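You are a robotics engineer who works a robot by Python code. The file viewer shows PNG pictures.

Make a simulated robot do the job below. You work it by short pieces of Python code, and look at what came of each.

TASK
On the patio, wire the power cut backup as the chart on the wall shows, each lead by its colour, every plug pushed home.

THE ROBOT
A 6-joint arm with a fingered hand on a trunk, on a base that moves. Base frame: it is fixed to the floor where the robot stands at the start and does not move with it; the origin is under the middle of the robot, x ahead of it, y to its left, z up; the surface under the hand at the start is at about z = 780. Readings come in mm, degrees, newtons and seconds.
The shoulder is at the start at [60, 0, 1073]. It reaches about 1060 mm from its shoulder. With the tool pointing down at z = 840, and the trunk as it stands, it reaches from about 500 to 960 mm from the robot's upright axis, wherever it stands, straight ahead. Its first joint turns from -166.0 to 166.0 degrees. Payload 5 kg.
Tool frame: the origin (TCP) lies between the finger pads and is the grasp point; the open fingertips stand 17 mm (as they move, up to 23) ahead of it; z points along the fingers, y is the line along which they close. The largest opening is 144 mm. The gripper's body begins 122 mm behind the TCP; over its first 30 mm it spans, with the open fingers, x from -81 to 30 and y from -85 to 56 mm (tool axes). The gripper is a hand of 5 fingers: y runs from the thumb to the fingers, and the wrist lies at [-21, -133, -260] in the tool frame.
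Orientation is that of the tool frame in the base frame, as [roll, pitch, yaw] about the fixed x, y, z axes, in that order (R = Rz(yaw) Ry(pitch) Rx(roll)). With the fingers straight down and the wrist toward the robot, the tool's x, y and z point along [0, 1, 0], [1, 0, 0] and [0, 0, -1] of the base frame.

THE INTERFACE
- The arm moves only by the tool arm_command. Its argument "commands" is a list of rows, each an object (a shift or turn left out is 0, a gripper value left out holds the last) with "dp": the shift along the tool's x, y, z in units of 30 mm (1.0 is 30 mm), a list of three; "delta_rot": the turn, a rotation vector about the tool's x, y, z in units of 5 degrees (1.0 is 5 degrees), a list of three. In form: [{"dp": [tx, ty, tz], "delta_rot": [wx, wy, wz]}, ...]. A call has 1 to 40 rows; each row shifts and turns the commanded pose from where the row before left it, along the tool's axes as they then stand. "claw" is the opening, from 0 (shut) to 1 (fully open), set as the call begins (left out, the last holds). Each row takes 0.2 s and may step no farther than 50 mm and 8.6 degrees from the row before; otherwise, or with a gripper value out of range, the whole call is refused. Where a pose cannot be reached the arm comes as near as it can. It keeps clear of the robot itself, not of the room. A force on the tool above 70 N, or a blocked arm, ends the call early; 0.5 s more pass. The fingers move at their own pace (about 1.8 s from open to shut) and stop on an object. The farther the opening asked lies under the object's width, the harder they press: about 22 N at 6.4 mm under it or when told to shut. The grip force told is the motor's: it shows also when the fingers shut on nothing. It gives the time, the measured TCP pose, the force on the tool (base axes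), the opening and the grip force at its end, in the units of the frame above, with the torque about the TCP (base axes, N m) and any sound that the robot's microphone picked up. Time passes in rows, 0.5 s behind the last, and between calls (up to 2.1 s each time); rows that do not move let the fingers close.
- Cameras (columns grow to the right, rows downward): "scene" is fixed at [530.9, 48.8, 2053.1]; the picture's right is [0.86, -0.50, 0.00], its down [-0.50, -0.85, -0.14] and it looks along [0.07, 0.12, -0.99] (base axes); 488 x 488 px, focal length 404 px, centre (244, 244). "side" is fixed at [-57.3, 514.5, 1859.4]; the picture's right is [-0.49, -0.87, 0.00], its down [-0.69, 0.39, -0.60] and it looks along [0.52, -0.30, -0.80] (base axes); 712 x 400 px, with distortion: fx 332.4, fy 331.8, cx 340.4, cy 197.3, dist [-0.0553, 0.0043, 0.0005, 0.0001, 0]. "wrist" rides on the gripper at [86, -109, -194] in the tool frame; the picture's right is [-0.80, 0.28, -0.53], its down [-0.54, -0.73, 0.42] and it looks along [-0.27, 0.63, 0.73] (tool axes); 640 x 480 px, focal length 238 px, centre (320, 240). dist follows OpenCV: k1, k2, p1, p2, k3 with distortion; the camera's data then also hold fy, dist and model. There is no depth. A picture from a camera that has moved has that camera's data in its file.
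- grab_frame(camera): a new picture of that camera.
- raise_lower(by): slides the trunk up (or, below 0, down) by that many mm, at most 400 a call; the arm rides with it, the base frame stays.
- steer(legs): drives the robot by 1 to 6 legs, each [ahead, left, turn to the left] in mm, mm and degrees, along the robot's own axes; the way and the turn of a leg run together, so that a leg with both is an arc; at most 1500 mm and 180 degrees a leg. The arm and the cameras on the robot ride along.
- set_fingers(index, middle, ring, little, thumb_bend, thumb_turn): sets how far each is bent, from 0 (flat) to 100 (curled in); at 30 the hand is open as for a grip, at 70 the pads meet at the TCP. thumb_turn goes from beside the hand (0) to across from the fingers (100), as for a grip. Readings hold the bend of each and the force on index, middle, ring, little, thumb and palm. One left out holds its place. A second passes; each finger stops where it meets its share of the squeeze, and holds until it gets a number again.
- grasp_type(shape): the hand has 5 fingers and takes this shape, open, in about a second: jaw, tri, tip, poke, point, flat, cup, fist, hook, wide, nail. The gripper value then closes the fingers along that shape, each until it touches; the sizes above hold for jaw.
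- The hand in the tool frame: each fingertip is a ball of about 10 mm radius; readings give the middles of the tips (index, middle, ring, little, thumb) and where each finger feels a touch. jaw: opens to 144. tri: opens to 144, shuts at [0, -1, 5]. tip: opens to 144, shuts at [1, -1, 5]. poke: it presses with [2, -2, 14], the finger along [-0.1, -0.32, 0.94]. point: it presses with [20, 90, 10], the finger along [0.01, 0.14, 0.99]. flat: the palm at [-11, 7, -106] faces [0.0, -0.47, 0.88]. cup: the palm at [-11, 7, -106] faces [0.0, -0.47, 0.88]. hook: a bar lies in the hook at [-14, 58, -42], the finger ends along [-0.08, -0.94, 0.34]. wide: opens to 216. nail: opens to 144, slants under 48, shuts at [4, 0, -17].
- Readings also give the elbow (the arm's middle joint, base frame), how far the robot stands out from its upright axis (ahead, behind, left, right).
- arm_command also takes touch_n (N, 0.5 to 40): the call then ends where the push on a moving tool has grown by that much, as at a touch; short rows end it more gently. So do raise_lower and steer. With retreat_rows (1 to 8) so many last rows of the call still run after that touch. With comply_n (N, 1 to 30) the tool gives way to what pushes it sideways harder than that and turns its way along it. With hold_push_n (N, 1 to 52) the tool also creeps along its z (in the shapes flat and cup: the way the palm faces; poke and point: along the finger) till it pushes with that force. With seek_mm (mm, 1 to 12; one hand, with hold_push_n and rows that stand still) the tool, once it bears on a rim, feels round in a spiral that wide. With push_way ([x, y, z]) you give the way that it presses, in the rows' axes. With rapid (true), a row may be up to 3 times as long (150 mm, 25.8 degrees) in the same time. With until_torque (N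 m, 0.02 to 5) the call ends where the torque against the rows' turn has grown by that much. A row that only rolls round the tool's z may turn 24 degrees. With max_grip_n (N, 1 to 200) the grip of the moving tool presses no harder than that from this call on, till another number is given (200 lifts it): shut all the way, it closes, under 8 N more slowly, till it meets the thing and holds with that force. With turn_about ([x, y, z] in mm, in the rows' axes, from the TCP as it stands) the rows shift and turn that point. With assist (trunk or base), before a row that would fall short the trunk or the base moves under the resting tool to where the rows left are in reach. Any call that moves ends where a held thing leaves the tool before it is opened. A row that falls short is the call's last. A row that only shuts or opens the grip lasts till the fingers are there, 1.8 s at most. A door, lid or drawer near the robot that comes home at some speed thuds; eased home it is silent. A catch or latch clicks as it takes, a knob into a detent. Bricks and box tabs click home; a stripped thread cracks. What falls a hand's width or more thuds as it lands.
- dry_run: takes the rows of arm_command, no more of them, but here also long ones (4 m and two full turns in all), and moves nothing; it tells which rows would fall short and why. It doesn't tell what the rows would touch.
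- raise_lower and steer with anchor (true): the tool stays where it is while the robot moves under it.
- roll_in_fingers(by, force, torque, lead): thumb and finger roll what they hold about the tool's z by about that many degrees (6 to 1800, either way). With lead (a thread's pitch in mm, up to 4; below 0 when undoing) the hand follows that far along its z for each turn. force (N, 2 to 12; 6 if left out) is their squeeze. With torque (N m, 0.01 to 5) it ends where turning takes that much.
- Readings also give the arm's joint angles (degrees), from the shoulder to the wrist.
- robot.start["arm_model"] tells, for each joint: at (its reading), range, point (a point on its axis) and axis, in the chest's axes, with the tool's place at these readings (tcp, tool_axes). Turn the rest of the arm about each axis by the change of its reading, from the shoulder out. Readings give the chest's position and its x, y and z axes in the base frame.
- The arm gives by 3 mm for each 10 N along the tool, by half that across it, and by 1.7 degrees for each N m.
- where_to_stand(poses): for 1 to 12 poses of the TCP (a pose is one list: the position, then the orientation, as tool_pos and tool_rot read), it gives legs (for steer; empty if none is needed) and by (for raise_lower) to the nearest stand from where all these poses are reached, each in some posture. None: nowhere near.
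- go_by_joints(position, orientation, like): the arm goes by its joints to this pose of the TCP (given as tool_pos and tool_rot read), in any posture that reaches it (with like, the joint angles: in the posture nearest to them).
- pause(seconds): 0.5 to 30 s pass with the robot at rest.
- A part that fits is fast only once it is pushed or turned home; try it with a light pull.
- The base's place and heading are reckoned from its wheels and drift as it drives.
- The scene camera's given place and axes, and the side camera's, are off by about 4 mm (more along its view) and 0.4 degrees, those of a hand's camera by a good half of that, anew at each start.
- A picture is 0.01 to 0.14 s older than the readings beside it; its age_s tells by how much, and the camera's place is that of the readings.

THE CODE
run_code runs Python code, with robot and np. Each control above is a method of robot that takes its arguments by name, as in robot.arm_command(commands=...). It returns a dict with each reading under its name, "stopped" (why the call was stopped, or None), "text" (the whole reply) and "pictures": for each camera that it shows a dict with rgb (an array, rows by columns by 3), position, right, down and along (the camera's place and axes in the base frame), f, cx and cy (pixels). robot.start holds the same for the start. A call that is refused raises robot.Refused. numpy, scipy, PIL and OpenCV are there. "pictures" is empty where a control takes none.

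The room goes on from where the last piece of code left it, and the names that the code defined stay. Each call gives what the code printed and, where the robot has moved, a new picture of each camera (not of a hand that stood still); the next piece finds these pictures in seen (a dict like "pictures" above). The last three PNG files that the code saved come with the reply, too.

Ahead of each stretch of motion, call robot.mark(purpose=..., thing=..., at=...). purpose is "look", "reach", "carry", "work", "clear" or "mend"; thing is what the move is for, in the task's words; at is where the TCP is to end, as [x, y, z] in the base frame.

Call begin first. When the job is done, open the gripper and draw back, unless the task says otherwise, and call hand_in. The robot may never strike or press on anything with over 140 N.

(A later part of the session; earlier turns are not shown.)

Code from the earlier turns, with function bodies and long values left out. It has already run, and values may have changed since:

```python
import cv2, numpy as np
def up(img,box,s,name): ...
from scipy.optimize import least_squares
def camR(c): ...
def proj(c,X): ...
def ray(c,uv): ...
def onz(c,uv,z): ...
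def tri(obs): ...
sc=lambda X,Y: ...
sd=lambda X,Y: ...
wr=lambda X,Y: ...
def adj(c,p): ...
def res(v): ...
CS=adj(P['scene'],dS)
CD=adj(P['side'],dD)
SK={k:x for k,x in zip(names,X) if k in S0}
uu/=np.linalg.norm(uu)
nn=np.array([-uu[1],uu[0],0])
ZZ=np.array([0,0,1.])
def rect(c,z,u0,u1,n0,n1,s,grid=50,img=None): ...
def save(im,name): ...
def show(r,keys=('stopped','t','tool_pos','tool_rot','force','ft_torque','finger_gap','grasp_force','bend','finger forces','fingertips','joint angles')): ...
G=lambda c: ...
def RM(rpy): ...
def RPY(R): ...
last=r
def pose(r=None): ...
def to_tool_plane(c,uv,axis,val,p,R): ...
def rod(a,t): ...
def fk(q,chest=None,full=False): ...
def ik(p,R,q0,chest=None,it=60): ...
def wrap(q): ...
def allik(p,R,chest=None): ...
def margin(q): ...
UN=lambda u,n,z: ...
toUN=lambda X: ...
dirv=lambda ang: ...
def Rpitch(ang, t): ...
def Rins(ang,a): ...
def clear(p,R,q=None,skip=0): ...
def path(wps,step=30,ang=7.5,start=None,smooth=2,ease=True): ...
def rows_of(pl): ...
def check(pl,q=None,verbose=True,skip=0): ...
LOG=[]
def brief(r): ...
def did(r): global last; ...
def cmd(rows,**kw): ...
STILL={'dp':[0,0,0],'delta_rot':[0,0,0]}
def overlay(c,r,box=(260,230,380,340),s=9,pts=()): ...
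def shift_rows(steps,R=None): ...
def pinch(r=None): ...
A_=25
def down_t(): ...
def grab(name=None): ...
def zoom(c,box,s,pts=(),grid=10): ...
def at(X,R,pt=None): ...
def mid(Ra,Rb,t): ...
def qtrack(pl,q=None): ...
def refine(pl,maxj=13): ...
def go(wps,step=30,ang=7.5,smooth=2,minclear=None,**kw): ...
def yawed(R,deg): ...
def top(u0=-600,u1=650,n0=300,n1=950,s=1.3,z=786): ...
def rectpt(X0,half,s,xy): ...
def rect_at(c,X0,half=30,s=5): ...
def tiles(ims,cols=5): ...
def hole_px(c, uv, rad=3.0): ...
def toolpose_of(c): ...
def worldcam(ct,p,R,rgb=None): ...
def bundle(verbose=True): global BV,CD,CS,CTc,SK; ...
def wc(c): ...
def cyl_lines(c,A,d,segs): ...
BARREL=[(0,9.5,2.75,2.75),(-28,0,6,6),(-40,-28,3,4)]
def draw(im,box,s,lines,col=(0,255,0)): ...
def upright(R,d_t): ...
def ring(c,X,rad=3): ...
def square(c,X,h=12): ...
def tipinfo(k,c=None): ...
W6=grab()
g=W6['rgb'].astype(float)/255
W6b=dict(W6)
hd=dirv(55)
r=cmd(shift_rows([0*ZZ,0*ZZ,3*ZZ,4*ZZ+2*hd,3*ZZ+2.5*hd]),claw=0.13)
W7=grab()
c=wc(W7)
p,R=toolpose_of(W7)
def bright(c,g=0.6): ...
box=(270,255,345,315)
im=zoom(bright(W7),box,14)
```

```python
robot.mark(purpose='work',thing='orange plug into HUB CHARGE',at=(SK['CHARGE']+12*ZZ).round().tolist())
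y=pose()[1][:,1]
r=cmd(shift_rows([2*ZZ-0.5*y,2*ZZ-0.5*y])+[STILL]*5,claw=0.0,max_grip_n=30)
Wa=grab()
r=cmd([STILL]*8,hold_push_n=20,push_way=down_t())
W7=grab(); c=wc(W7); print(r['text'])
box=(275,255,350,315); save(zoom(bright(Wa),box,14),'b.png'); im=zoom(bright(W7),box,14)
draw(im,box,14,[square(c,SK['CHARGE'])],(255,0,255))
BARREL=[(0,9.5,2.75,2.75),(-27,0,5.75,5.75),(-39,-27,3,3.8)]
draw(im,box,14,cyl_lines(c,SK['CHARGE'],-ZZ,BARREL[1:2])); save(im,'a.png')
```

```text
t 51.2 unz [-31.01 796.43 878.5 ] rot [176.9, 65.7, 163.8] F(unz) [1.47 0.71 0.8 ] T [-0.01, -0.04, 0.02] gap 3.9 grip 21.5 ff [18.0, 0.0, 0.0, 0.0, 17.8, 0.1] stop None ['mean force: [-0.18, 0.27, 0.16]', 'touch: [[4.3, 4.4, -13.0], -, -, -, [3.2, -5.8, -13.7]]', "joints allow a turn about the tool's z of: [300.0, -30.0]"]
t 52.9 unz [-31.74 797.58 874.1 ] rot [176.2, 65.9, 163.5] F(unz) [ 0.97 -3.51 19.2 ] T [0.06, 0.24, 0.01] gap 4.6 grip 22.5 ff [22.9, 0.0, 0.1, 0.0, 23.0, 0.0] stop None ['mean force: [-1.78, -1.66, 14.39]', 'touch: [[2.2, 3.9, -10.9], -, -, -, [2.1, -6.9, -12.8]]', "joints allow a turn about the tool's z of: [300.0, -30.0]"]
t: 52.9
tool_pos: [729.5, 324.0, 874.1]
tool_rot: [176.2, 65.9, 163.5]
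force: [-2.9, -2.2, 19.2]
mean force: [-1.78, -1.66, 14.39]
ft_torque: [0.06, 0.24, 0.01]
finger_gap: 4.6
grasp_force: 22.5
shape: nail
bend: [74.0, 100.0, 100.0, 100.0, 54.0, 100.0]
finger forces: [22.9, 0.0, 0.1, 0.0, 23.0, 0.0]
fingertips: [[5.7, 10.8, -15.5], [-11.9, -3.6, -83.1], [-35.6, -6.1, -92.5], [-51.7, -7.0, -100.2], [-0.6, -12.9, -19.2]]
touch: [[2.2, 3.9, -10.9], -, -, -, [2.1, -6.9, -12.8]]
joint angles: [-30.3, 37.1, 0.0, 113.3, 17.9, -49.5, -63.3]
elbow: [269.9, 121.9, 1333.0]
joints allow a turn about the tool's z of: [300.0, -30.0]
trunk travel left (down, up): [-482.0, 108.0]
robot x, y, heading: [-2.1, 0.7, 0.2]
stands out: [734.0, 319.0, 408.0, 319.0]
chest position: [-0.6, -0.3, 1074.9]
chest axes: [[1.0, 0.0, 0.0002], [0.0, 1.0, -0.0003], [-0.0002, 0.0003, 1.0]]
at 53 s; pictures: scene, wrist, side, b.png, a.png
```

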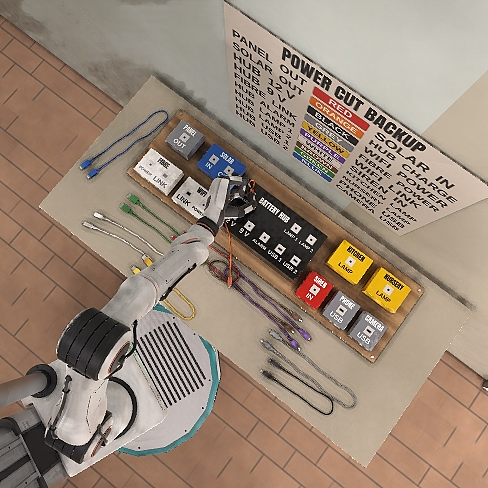

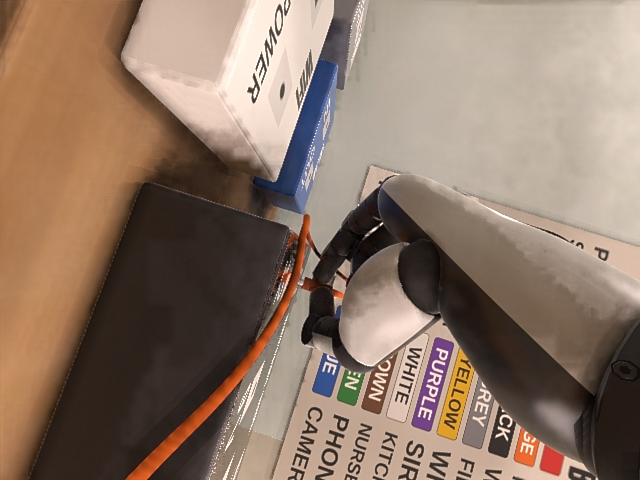

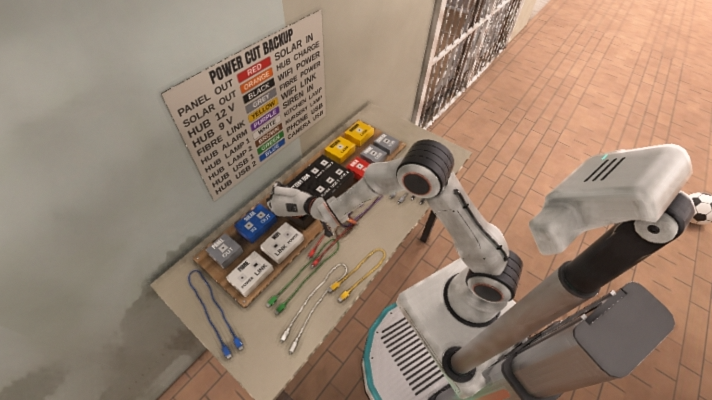

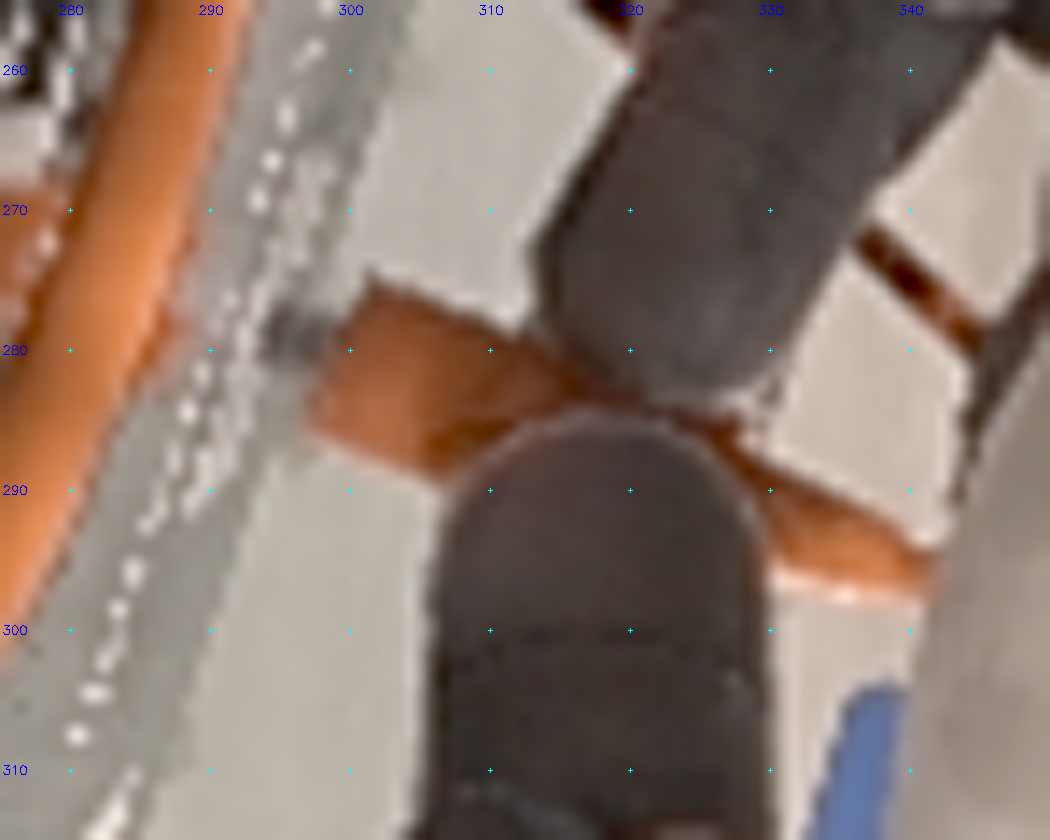

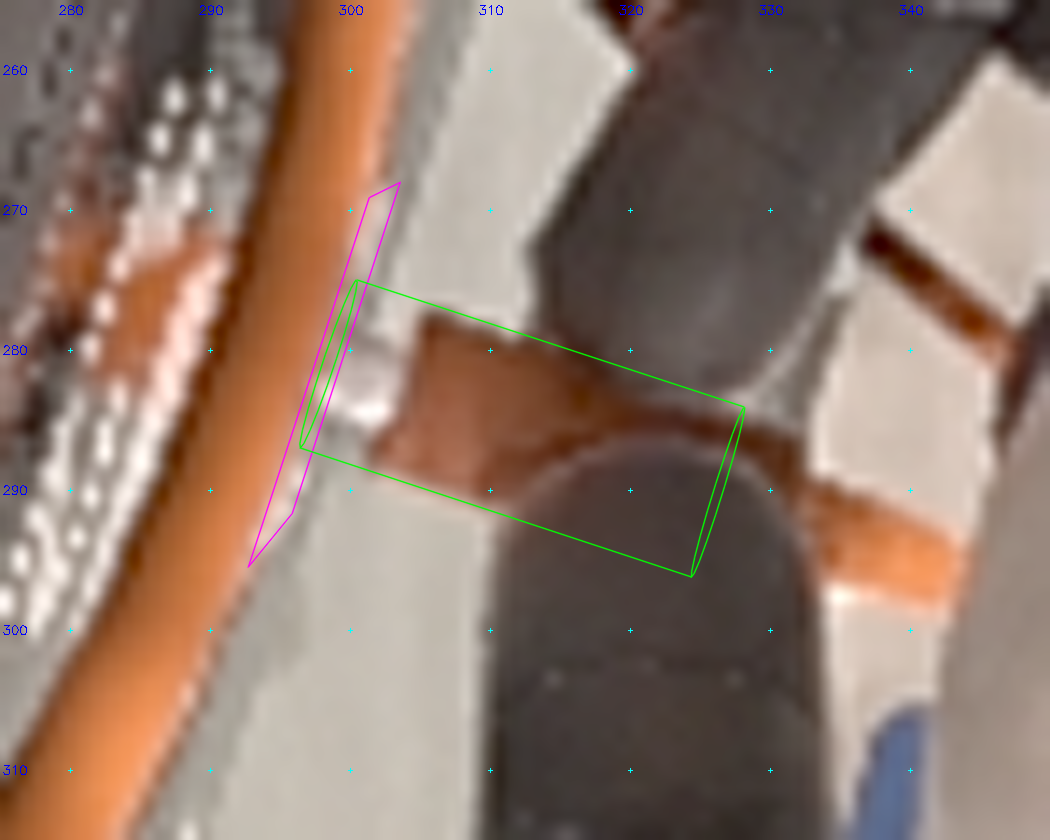

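```python
def look_seat(k,name='a.png',model=None,box=(275,255,350,315)):
    W=grab(); c=wc(W); im=zoom(bright(W),box,14)
    draw(im,box,14,[square(c,SK[k])],(255,0,255)); draw(im,box,14,cyl_lines(c,SK[k],-ZZ,BARREL[1:2])); save(im,name); return W
e=(0.25*uu-0.97*nn)*0.35
r=cmd(shift_rows([e]*5)+[STILL]*4,hold_push_n=17,push_way=down_t())
W7=look_seat('CHARGE')
```

```text
t 54.9 unz [-32.65 796.65 873.2 ] rot [176.2, 65.9, 163.5] F(unz) [-0.11  0.26 16.8 ] T [0.05, 0.18, 0.01] gap 4.2 grip 21.5 ff [22.8, 0.0, 0.0, 0.0, 21.1, 0.1] stop None ['mean force: [0.27, -0.44, 16.69]', 'touch: [[2.1, 5.8, -11.1], -, -, -, [1.7, -6.6, -11.7]]', "joints allow a turn about the tool's z of: [300.0, -30.0]"]
at 55 s; pictures: scene, wrist, side, a.png
```

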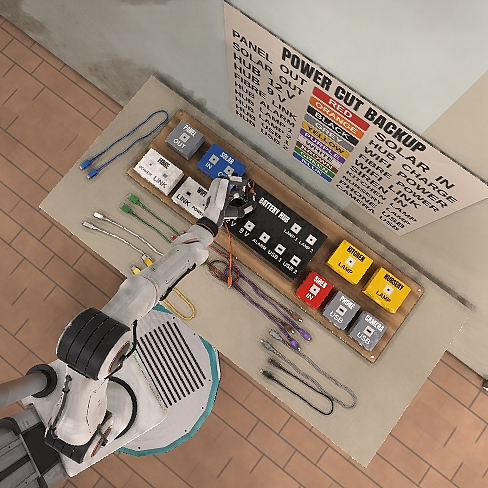

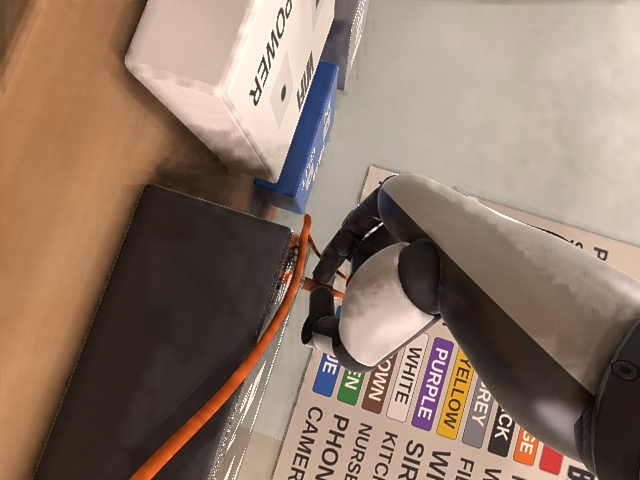

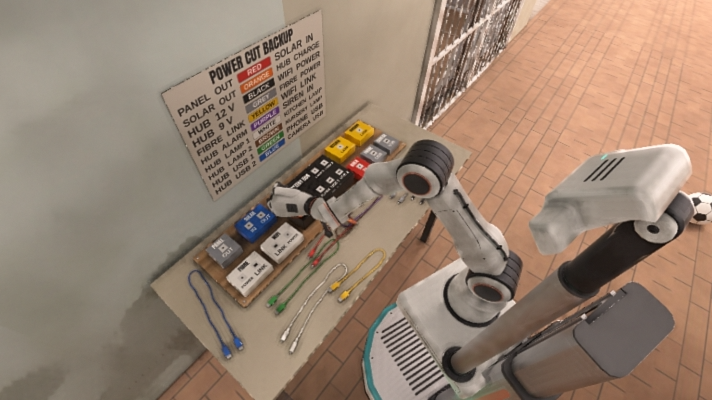

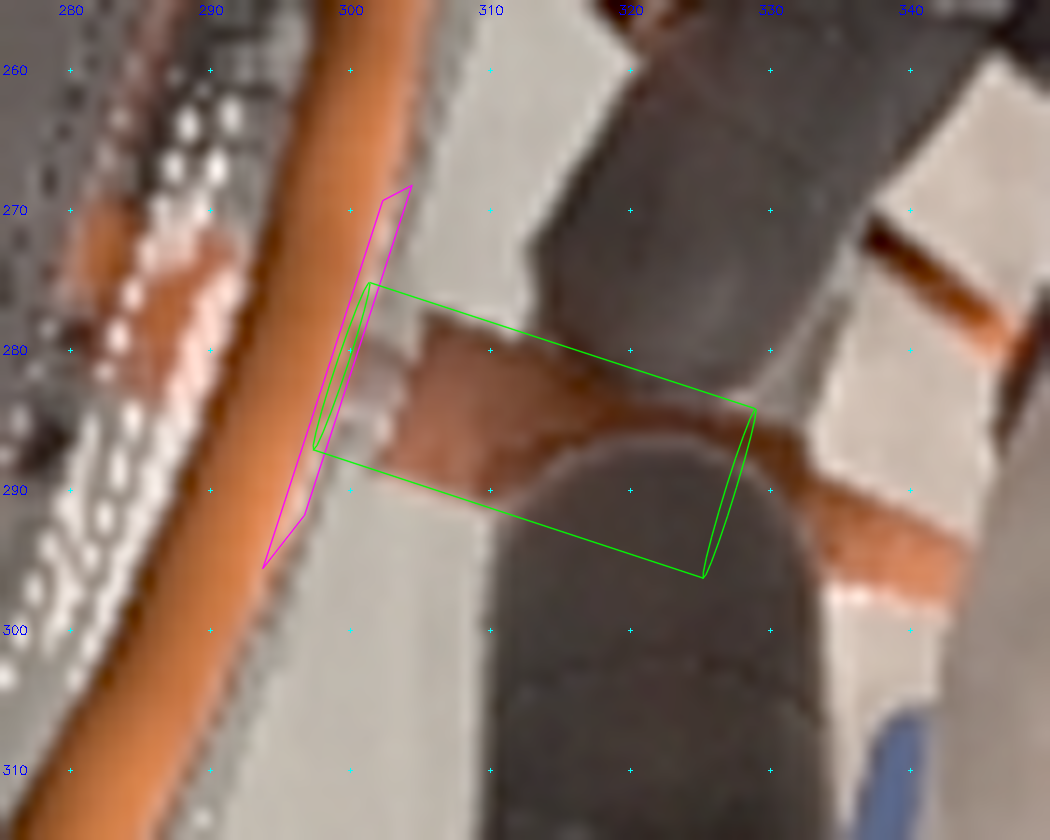

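```python
def moment(k,r=None):
    r=r or last; p,R=pose(r); F=np.array(r['force']); T=np.array(r['ft_torque'])*1000
    M=T+np.cross(p-(SK[k]-2*ZZ),F); return toUN(M)
for l in LOG[-6:]: print(l['t'],moment('CHARGE',l))
e=(0.35*uu-0.93*nn)*0.4
r=cmd(shift_rows([e]*5)+[STILL]*3,hold_push_n=22,push_way=down_t()); print(moment('CHARGE'))
W7=look_seat('CHARGE')
```

```text
45.5 [93.55  4.94 16.98]
46.1 [-29.66   7.52 -15.89]
49.4 [-43.24 -33.5    5.68]
51.2 [26.77  4.76  6.75]
52.9 [133.95  30.64 -27.76]
54.9 [64.06 10.02 13.01]
t 56.7 unz [-33.83 794.76 867.9 ] rot [175.6, 66.0, 162.8] F(unz) [-0.27 -2.04 21.2 ] T [0.1, 0.19, -0.02] gap 4.3 grip 21.9 ff [25.0, 0.0, 0.0, 0.1, 23.1, 0.0] stop None ['mean force: [-1.32, 0.37, 20.62]', 'touch: [[1.5, 5.8, -11.4], -, -, -, [0.4, -6.2, -10.3]]', "joints allow a turn about the tool's z of: [300.0, -30.0]", 'heard: snap']
[121.9   57.32 -26.82]
at 57 s; pictures: scene, wrist, side, a.png
```

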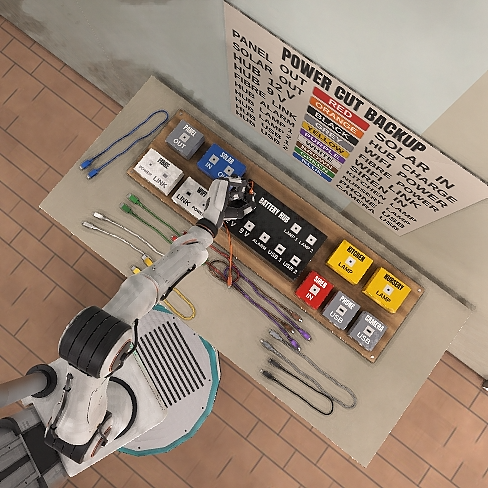

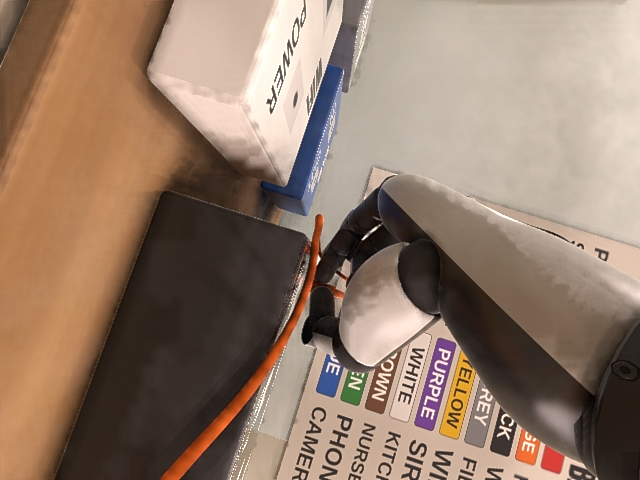

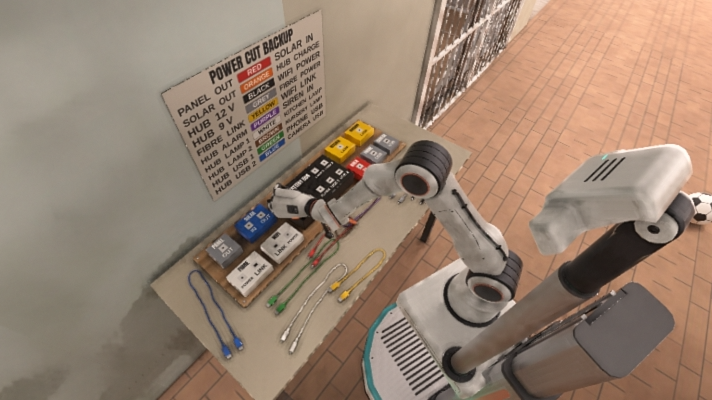

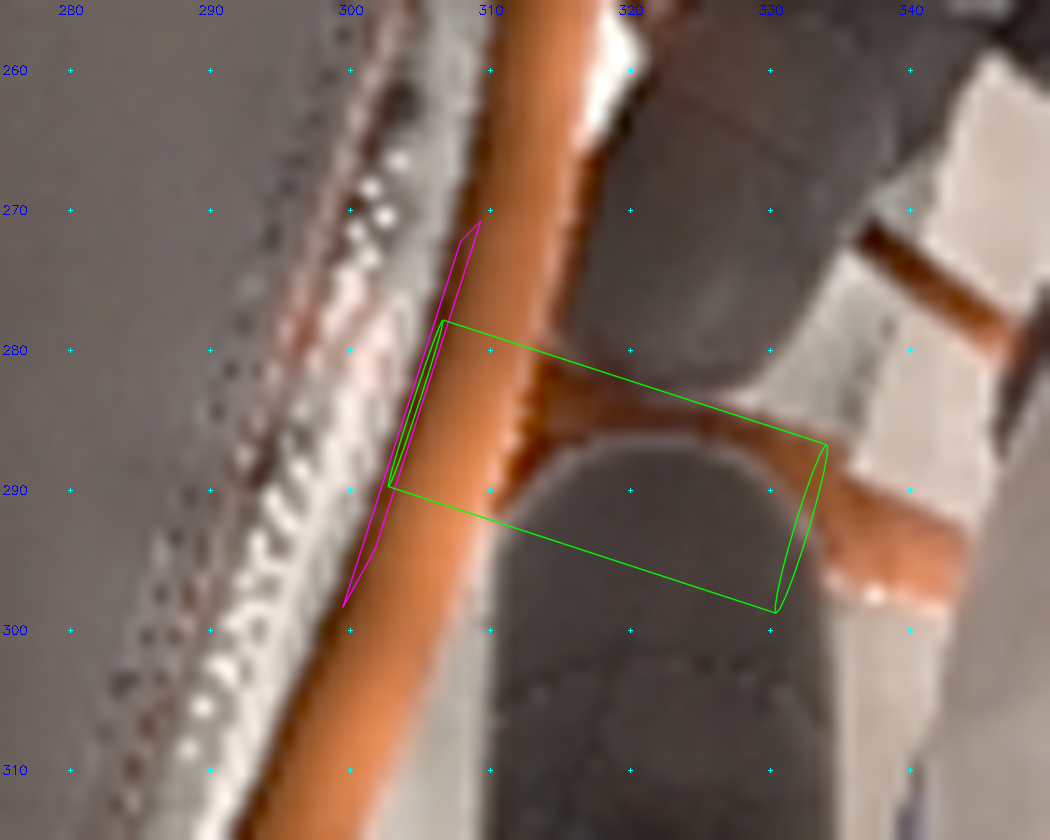

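```python
def up_t(): return (pose()[1].T@ZZ).tolist()
r=cmd(shift_rows([2.5*ZZ]*3)+[STILL]*2)
r=cmd([STILL]*5,hold_push_n=3,push_way=up_t())
W7=look_seat('CHARGE')
```

```text
t 57.8 unz [-31.21 793.5  868.3 ] rot [176.1, 65.8, 163.3] F(unz) [-4.4   1.64  8.9 ] T [0.05, 0.02, -0.02] gap 4.0 grip 22.3 ff [25.2, 0.0, 0.1, 0.0, 19.3, 0.0] stop None ['mean force: [-0.26, 4.07, 8.75]', 'touch: [[2.3, 5.3, -11.2], -, -, -, [1.6, -4.7, -11.9]]', "joints allow a turn about the tool's z of: [300.0, -30.0]"]
t 59.0 unz [-30.82 793.67 871.7 ] rot [176.8, 65.6, 163.8] F(unz) [-4.08  4.63 -1.7 ] T [0.07, -0.12, -0.02] gap 2.4 grip 22.4 ff [22.3, 0.0, 0.0, 0.0, 17.8, 0.0] stop None ['mean force: [1.3, 5.12, 0.37]', 'touch: [[5.6, 6.4, -8.3], -, -, -, [1.5, -5.6, -11.1]]', "joints allow a turn about the tool's z of: [300.0, -30.0]"]
at 59 s; pictures: scene, wrist, side, a.png
```

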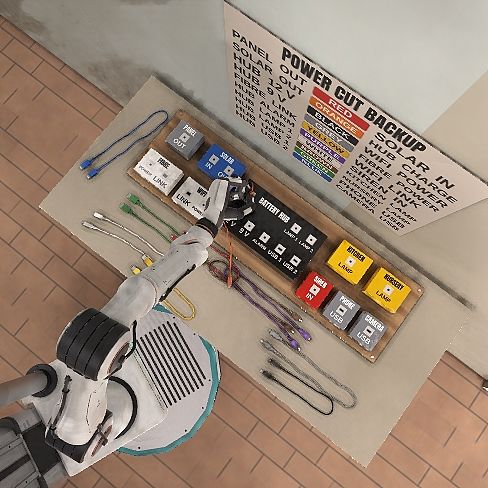

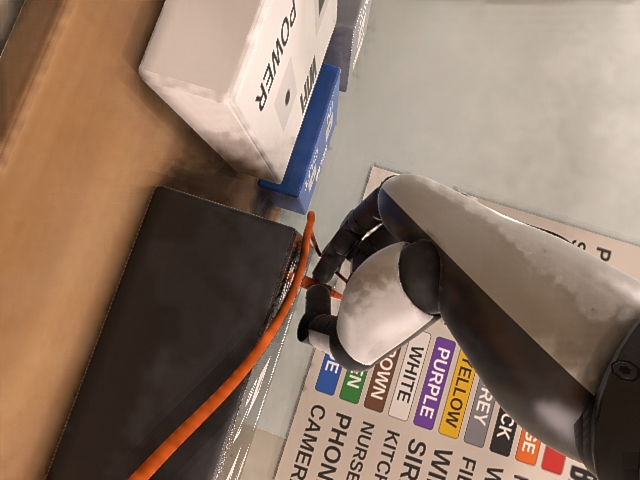

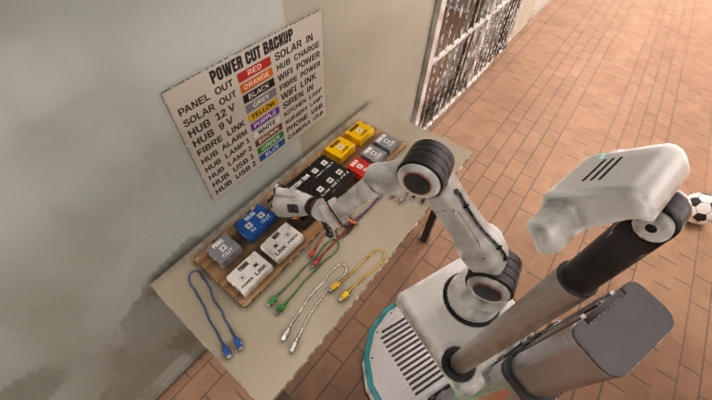

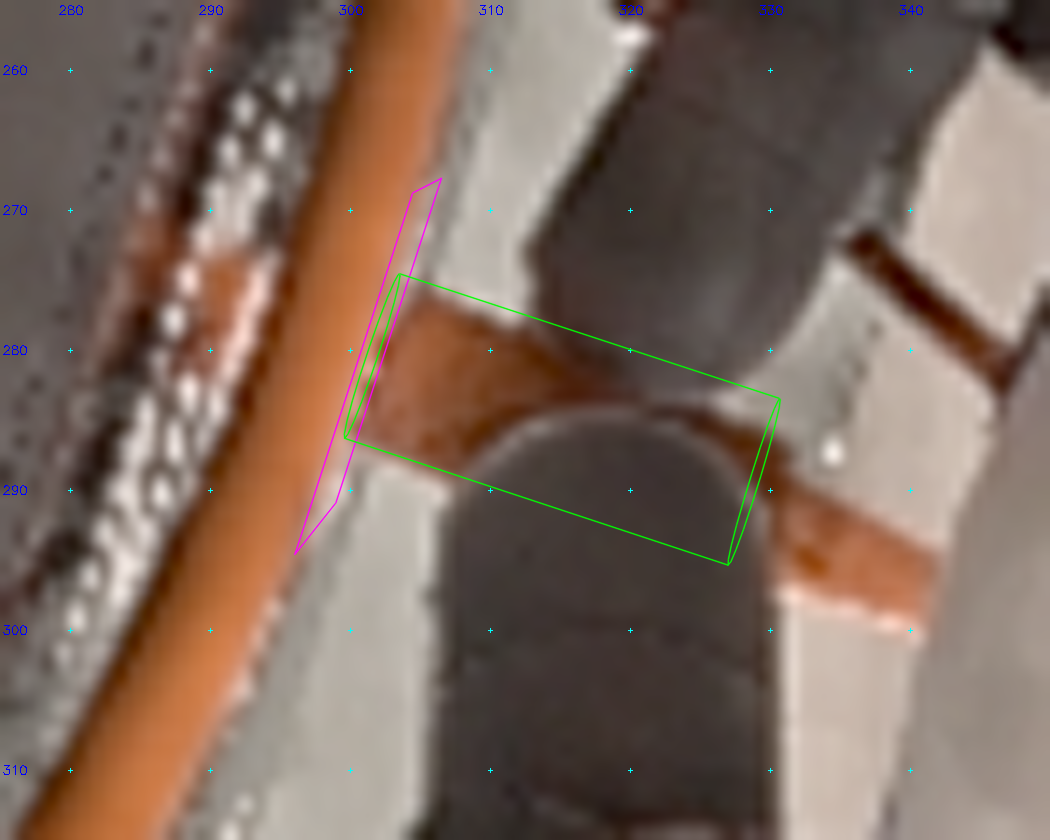

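```python
robot.mark(purpose='clear',thing='orange plug in HUB CHARGE',at=(SK['CHARGE']-40*hd+40*ZZ).round().tolist())
r=cmd([STILL]*3+shift_rows([-4*hd,-8*hd+2*ZZ,-12*hd+6*ZZ,-14*hd+10*ZZ]),claw=0.17)
W8=grab(); save(zoom(bright(W8),(240,225,350,320),10),'a.png')
robot.mark(purpose='reach',thing='orange lead, second plug',at=UN(62,545,785).round().tolist())
R0=pose()[1]; Rg=Rpitch(-55,A_)
wps=[at(UN(-50,690,950),yawed(mid(R0,Rg,.15),20)),at(UN(20,600,930),yawed(mid(R0,Rg,.6),12)),at(UN(62,545,850),Rg)]
r=go(wps,step=35,ang=8)
W9=grab('or3'); save(rect(wc(W9),793,10,120,490,600,9,grid=10),'b.png')
up(G('side')['rgb'],(230,150,390,280),7,'c.png')
```

```text
t 62.8 unz [-51.99 761.51 893.1 ] rot [176.8, 65.7, 163.8] F(unz) [ 0.   -0.54 -0.1 ] T [-0.01, 0.01, -0.01] gap 26.1 grip 0.1 ff [0.0, 0.0, 0.0, 0.1, 0.1, 0.0] stop None ["joints allow a turn about the tool's z of: [300.0, -30.0]"]
rows 24 ik True margin 22 jump 13 |j6|min 34 clear (28.4, 1) end [ -15.   53.   70. -124. -123.   97.]
t 68.0 unz [ 62.96 541.41 841.4 ] rot [179.7, -24.9, -123.2] F(unz) [-0.06  0.13  0.  ] T [-0.04, 0.01, -0.02] gap 26.1 grip 0.0 ff [0.0, 0.0, 0.0, 0.0, 0.0, 0.1] stop None ["joints allow a turn about the tool's z of: [100.0, -100.0]"]
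at 68 s; pictures: scene, wrist, side, a.png, b.png, c.png
```

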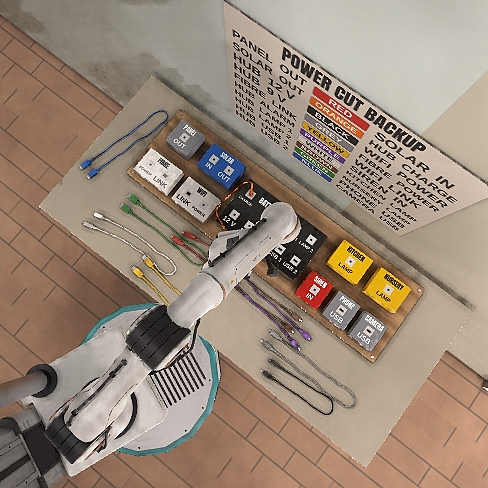

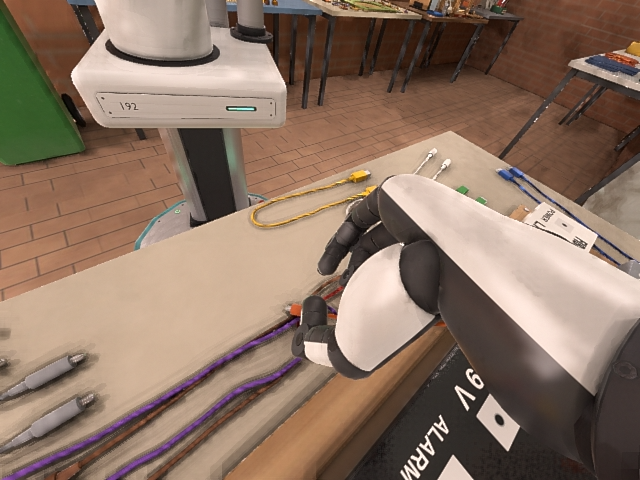

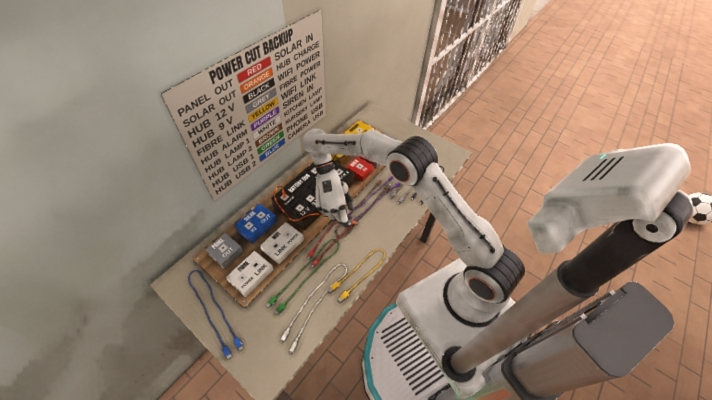

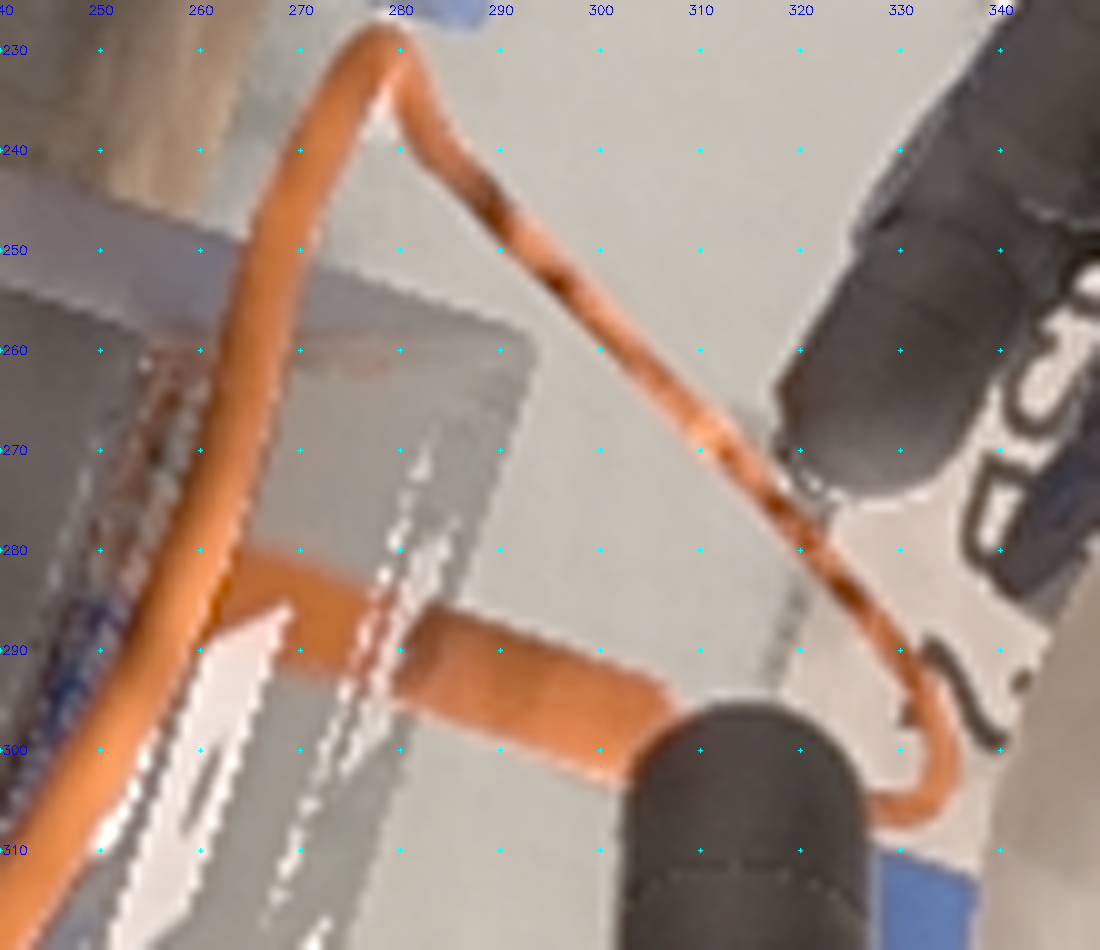

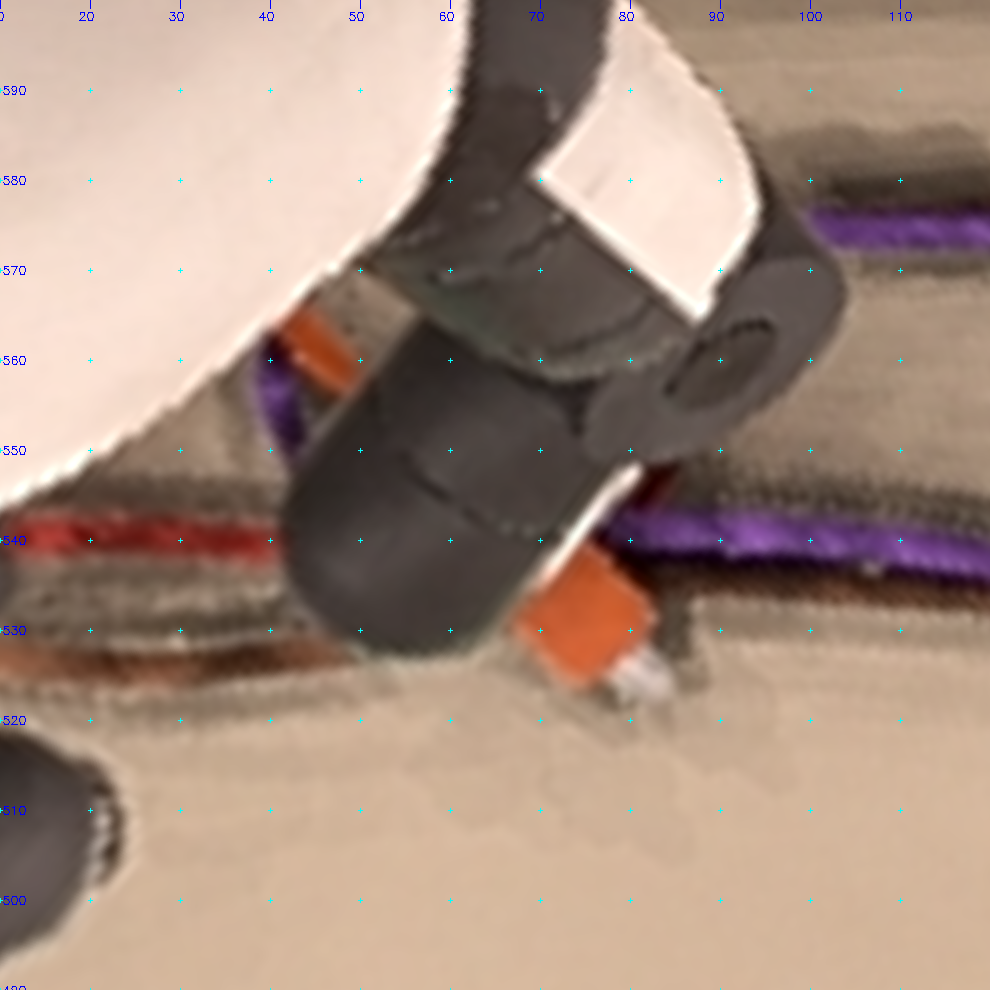

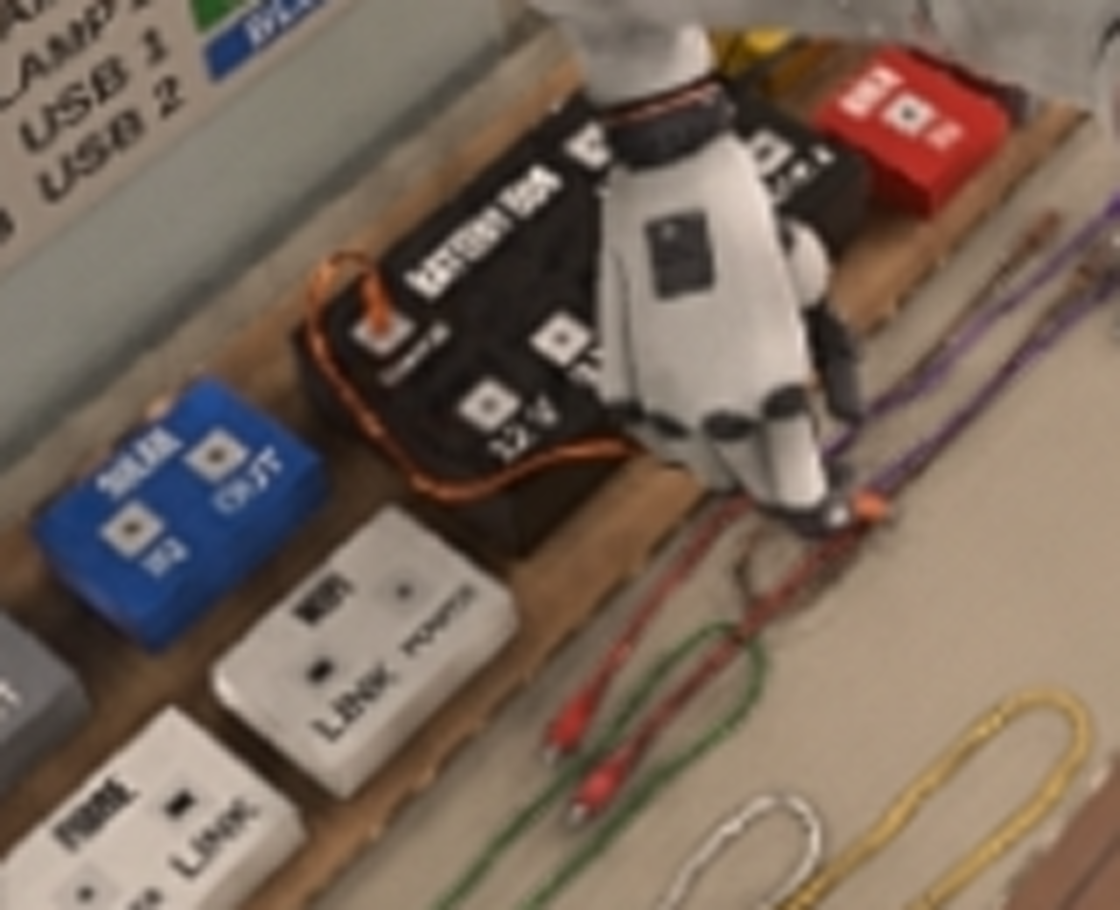

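```python
SC=lambda: {**CS,'rgb':G('scene')['rgb']}
SD=lambda: {**CD,'rgb':G('side')['rgb']}
c9=wc(W9); uv9=proj(c9,UN(78.5,527.5,793))
X,e=tri([(c9,uv9),(CD,(354.3,222.6))]); print(toUN(X),e)
Rg=Rpitch(-52,12)
r=go([at(UN(68,541,822),Rg)],step=15,ang=5,claw=0.19)
W10=grab('or4'); save(zoom(bright(W10,.8),(280,260,370,335),12),'a.png'); save(zoom(W9,(280,280,360,345),12),'b.png')
save(zoom(SD(),(315,190,375,245),18),'c.png')
```

```text
[ 75.3  529.79 790.3 ] [array([3.33, 0.97]), array([ 1.02, -0.04])]
rows 5 ik True margin 34 jump 7 |j6|min 106 clear (38.7, 13) end [ -12.   47.   81. -130. -106.   74.]
t 69.2 unz [ 69.21 538.72 813.  ] rot [-179.9, -12.0, -120.2] F(unz) [ 0.46 -0.18  0.1 ] T [-0.01, 0.02, -0.02] gap 27.3 grip 0.1 ff [0.0, 0.1, 0.0, 0.1, 0.2, 0.0] stop None ["joints allow a turn about the tool's z of: [110.0, -80.0]"]
at 69 s; pictures: scene, wrist, side, a.png, b.png, c.png
```

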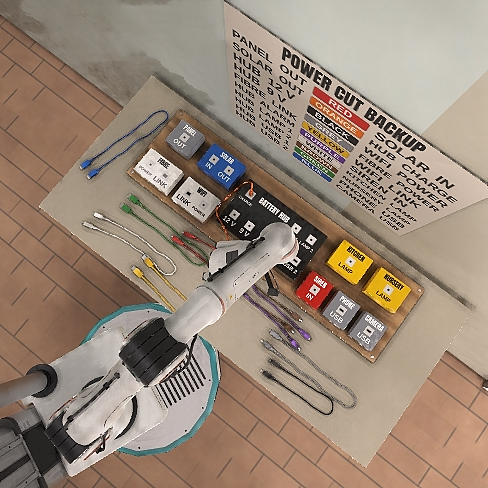

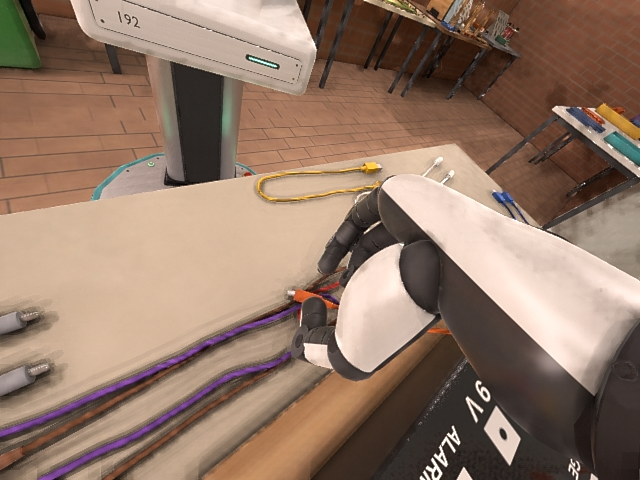

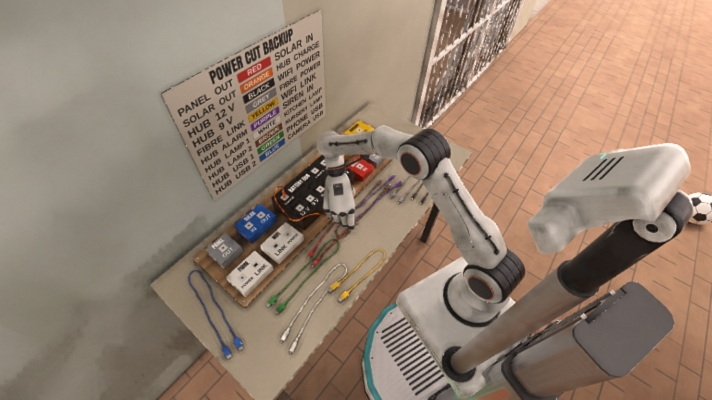

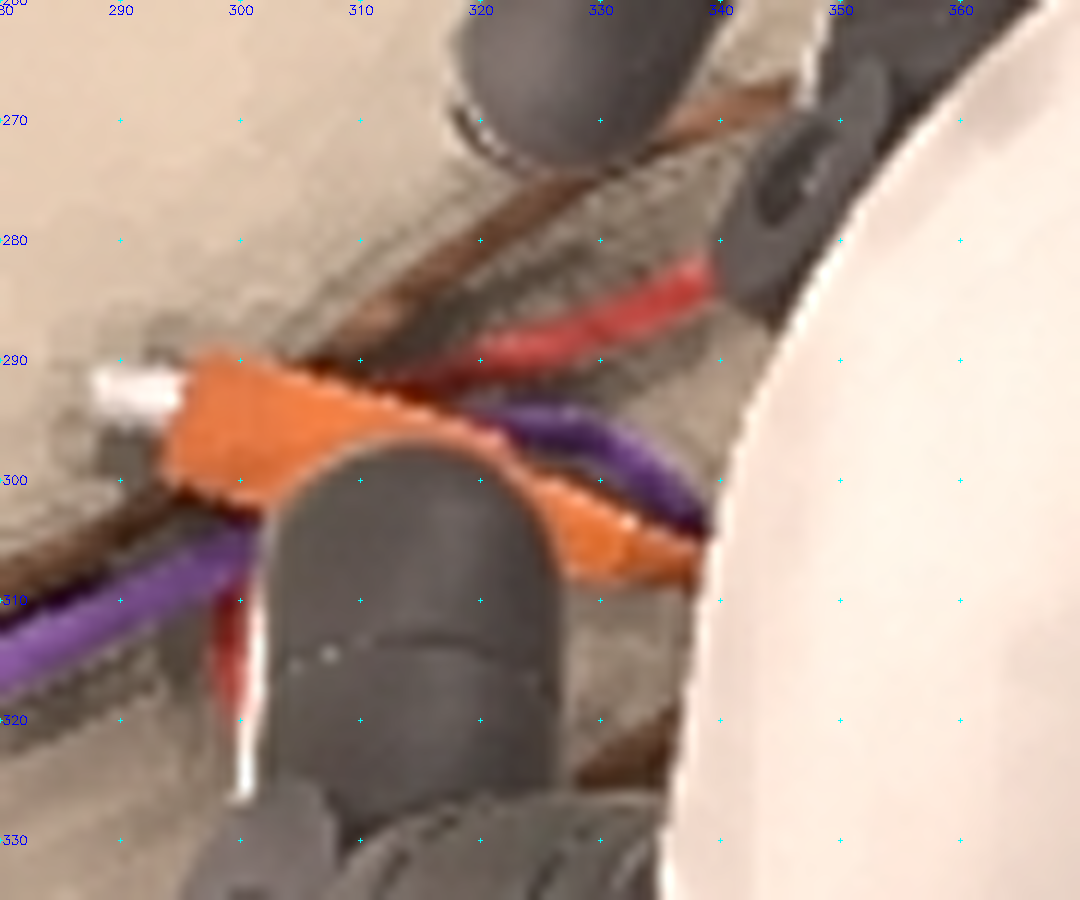

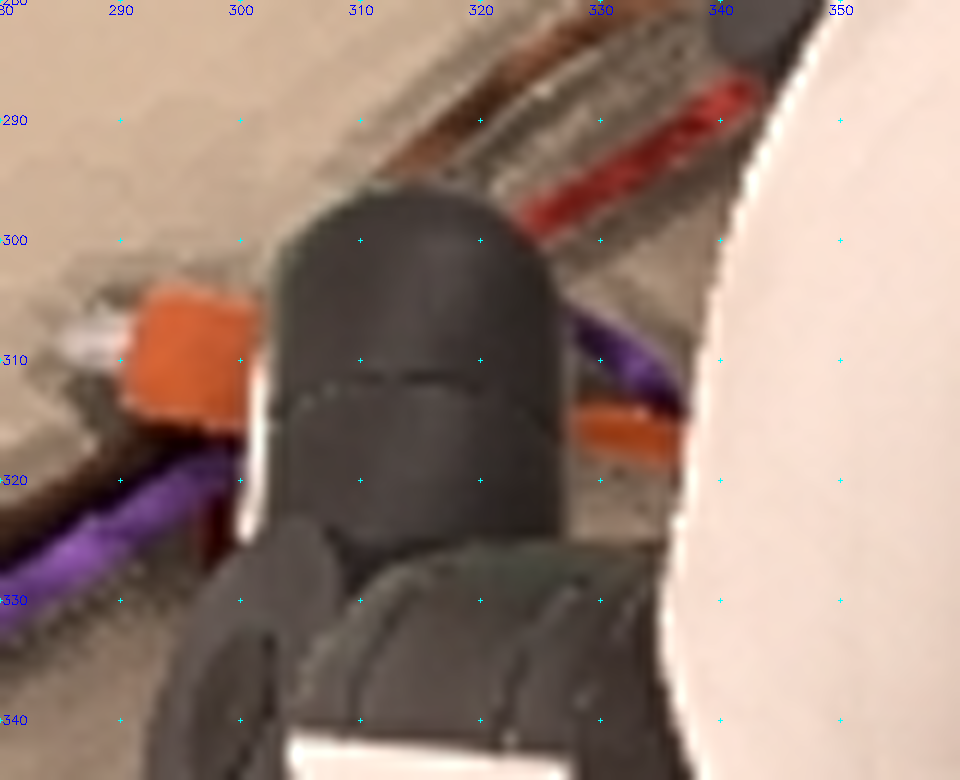

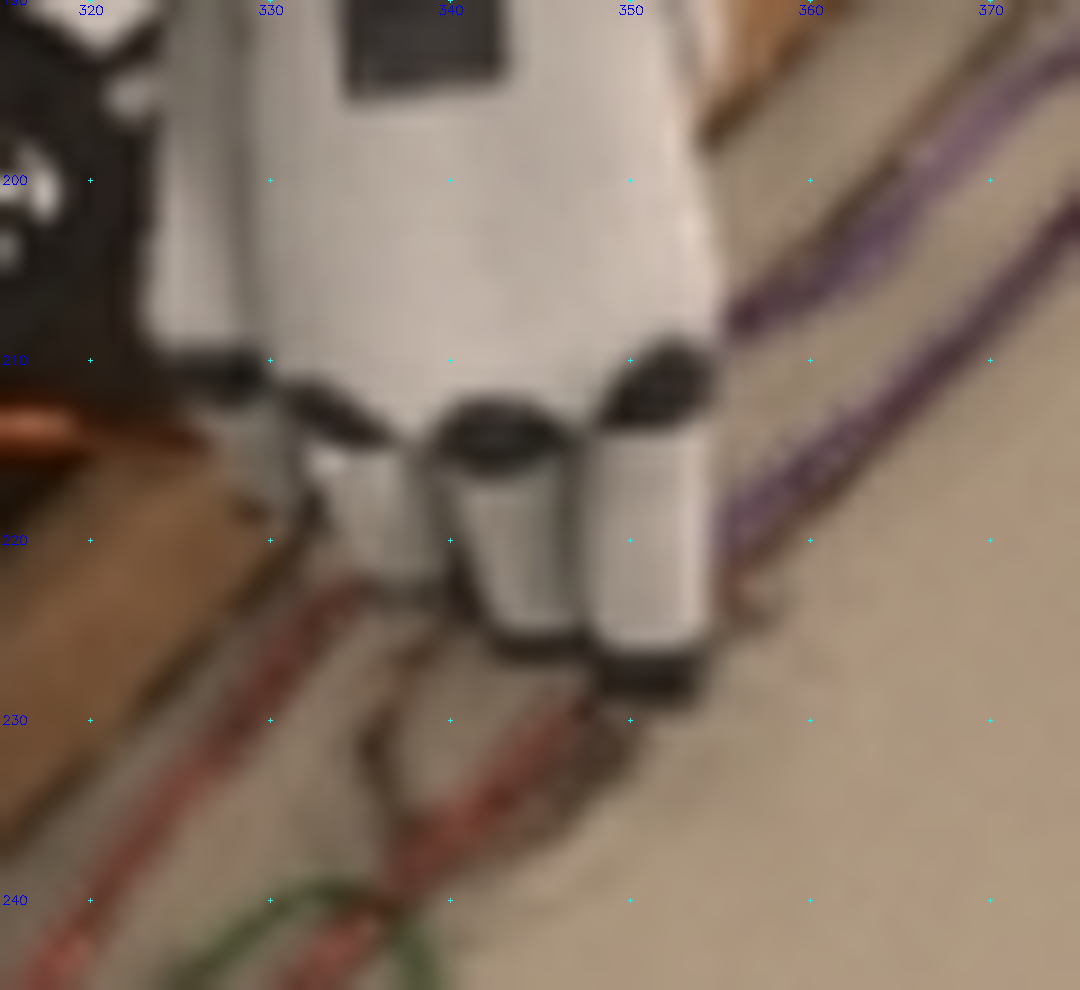

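```python
def dir3(ang,pitch): return np.cos(np.radians(pitch))*dirv(ang)-np.sin(np.radians(pitch))*ZZ
def fitplug(obs,x0,prior=None):
    # obs: (camera, s or None, uv, sigma); s = mm along the axis from the shoulder
    def res(v):
        A=UN(*v[:3]); d=dir3(v[3],v[4]); r=[]
        for c,s,uv,sg in obs:
            if isinstance(s,tuple):
                a,b=proj(c,[A+s[0]*d,A+s[1]*d]); t=(b-a)/np.linalg.norm(b-a); e=np.array(uv)-a; r.append((t[0]*e[1]-t[1]*e[0])/sg)
            else: r+=list((proj(c,A+s*d)-uv)/sg)
        for i,m,sg in prior or []: r.append((v[i]-m)/sg)
        return np.array(r)
    o=least_squares(res,x0); sg=np.sqrt(np.diag(np.linalg.pinv(o.jac.T@o.jac))); print('plug',o.x,'+-',sg,'res',o.fun)
    return UN(*o.x[:3]),dir3(o.x[3],o.x[4]),o.x
c10=wc(W10)
A,d,v=fitplug([(c10,9.2,(287.5,292),.7),(c10,0,(294.9,294.3),.6),(c10,-39,(332,305.8),.6),(c9,9.2,(285,308),.7),(c9,0,(291.4,308.8),.6),(c9,(-30,-60),(330,315.6),.8)],[78,527,793,-50,15])
box=(280,260,370,335); save(draw(zoom(W10,box,12),box,12,cyl_lines(c10,A,d,BARREL)),'a.png')
box=(280,280,360,345); save(draw(zoom(W9,box,12),box,12,cyl_lines(c9,A,d,BARREL)),'b.png')
```

```text
plug [ 79.3  528.81 793.8  -54.33  22.09] +- [1.29 0.68 3.12 4.48 8.81] res [-0.15 -1.12  1.14 -0.83 -0.31 -0.94 -0.8   0.77  0.51  1.64 -0.95]
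at 69 s; pictures: a.png, b.png
```

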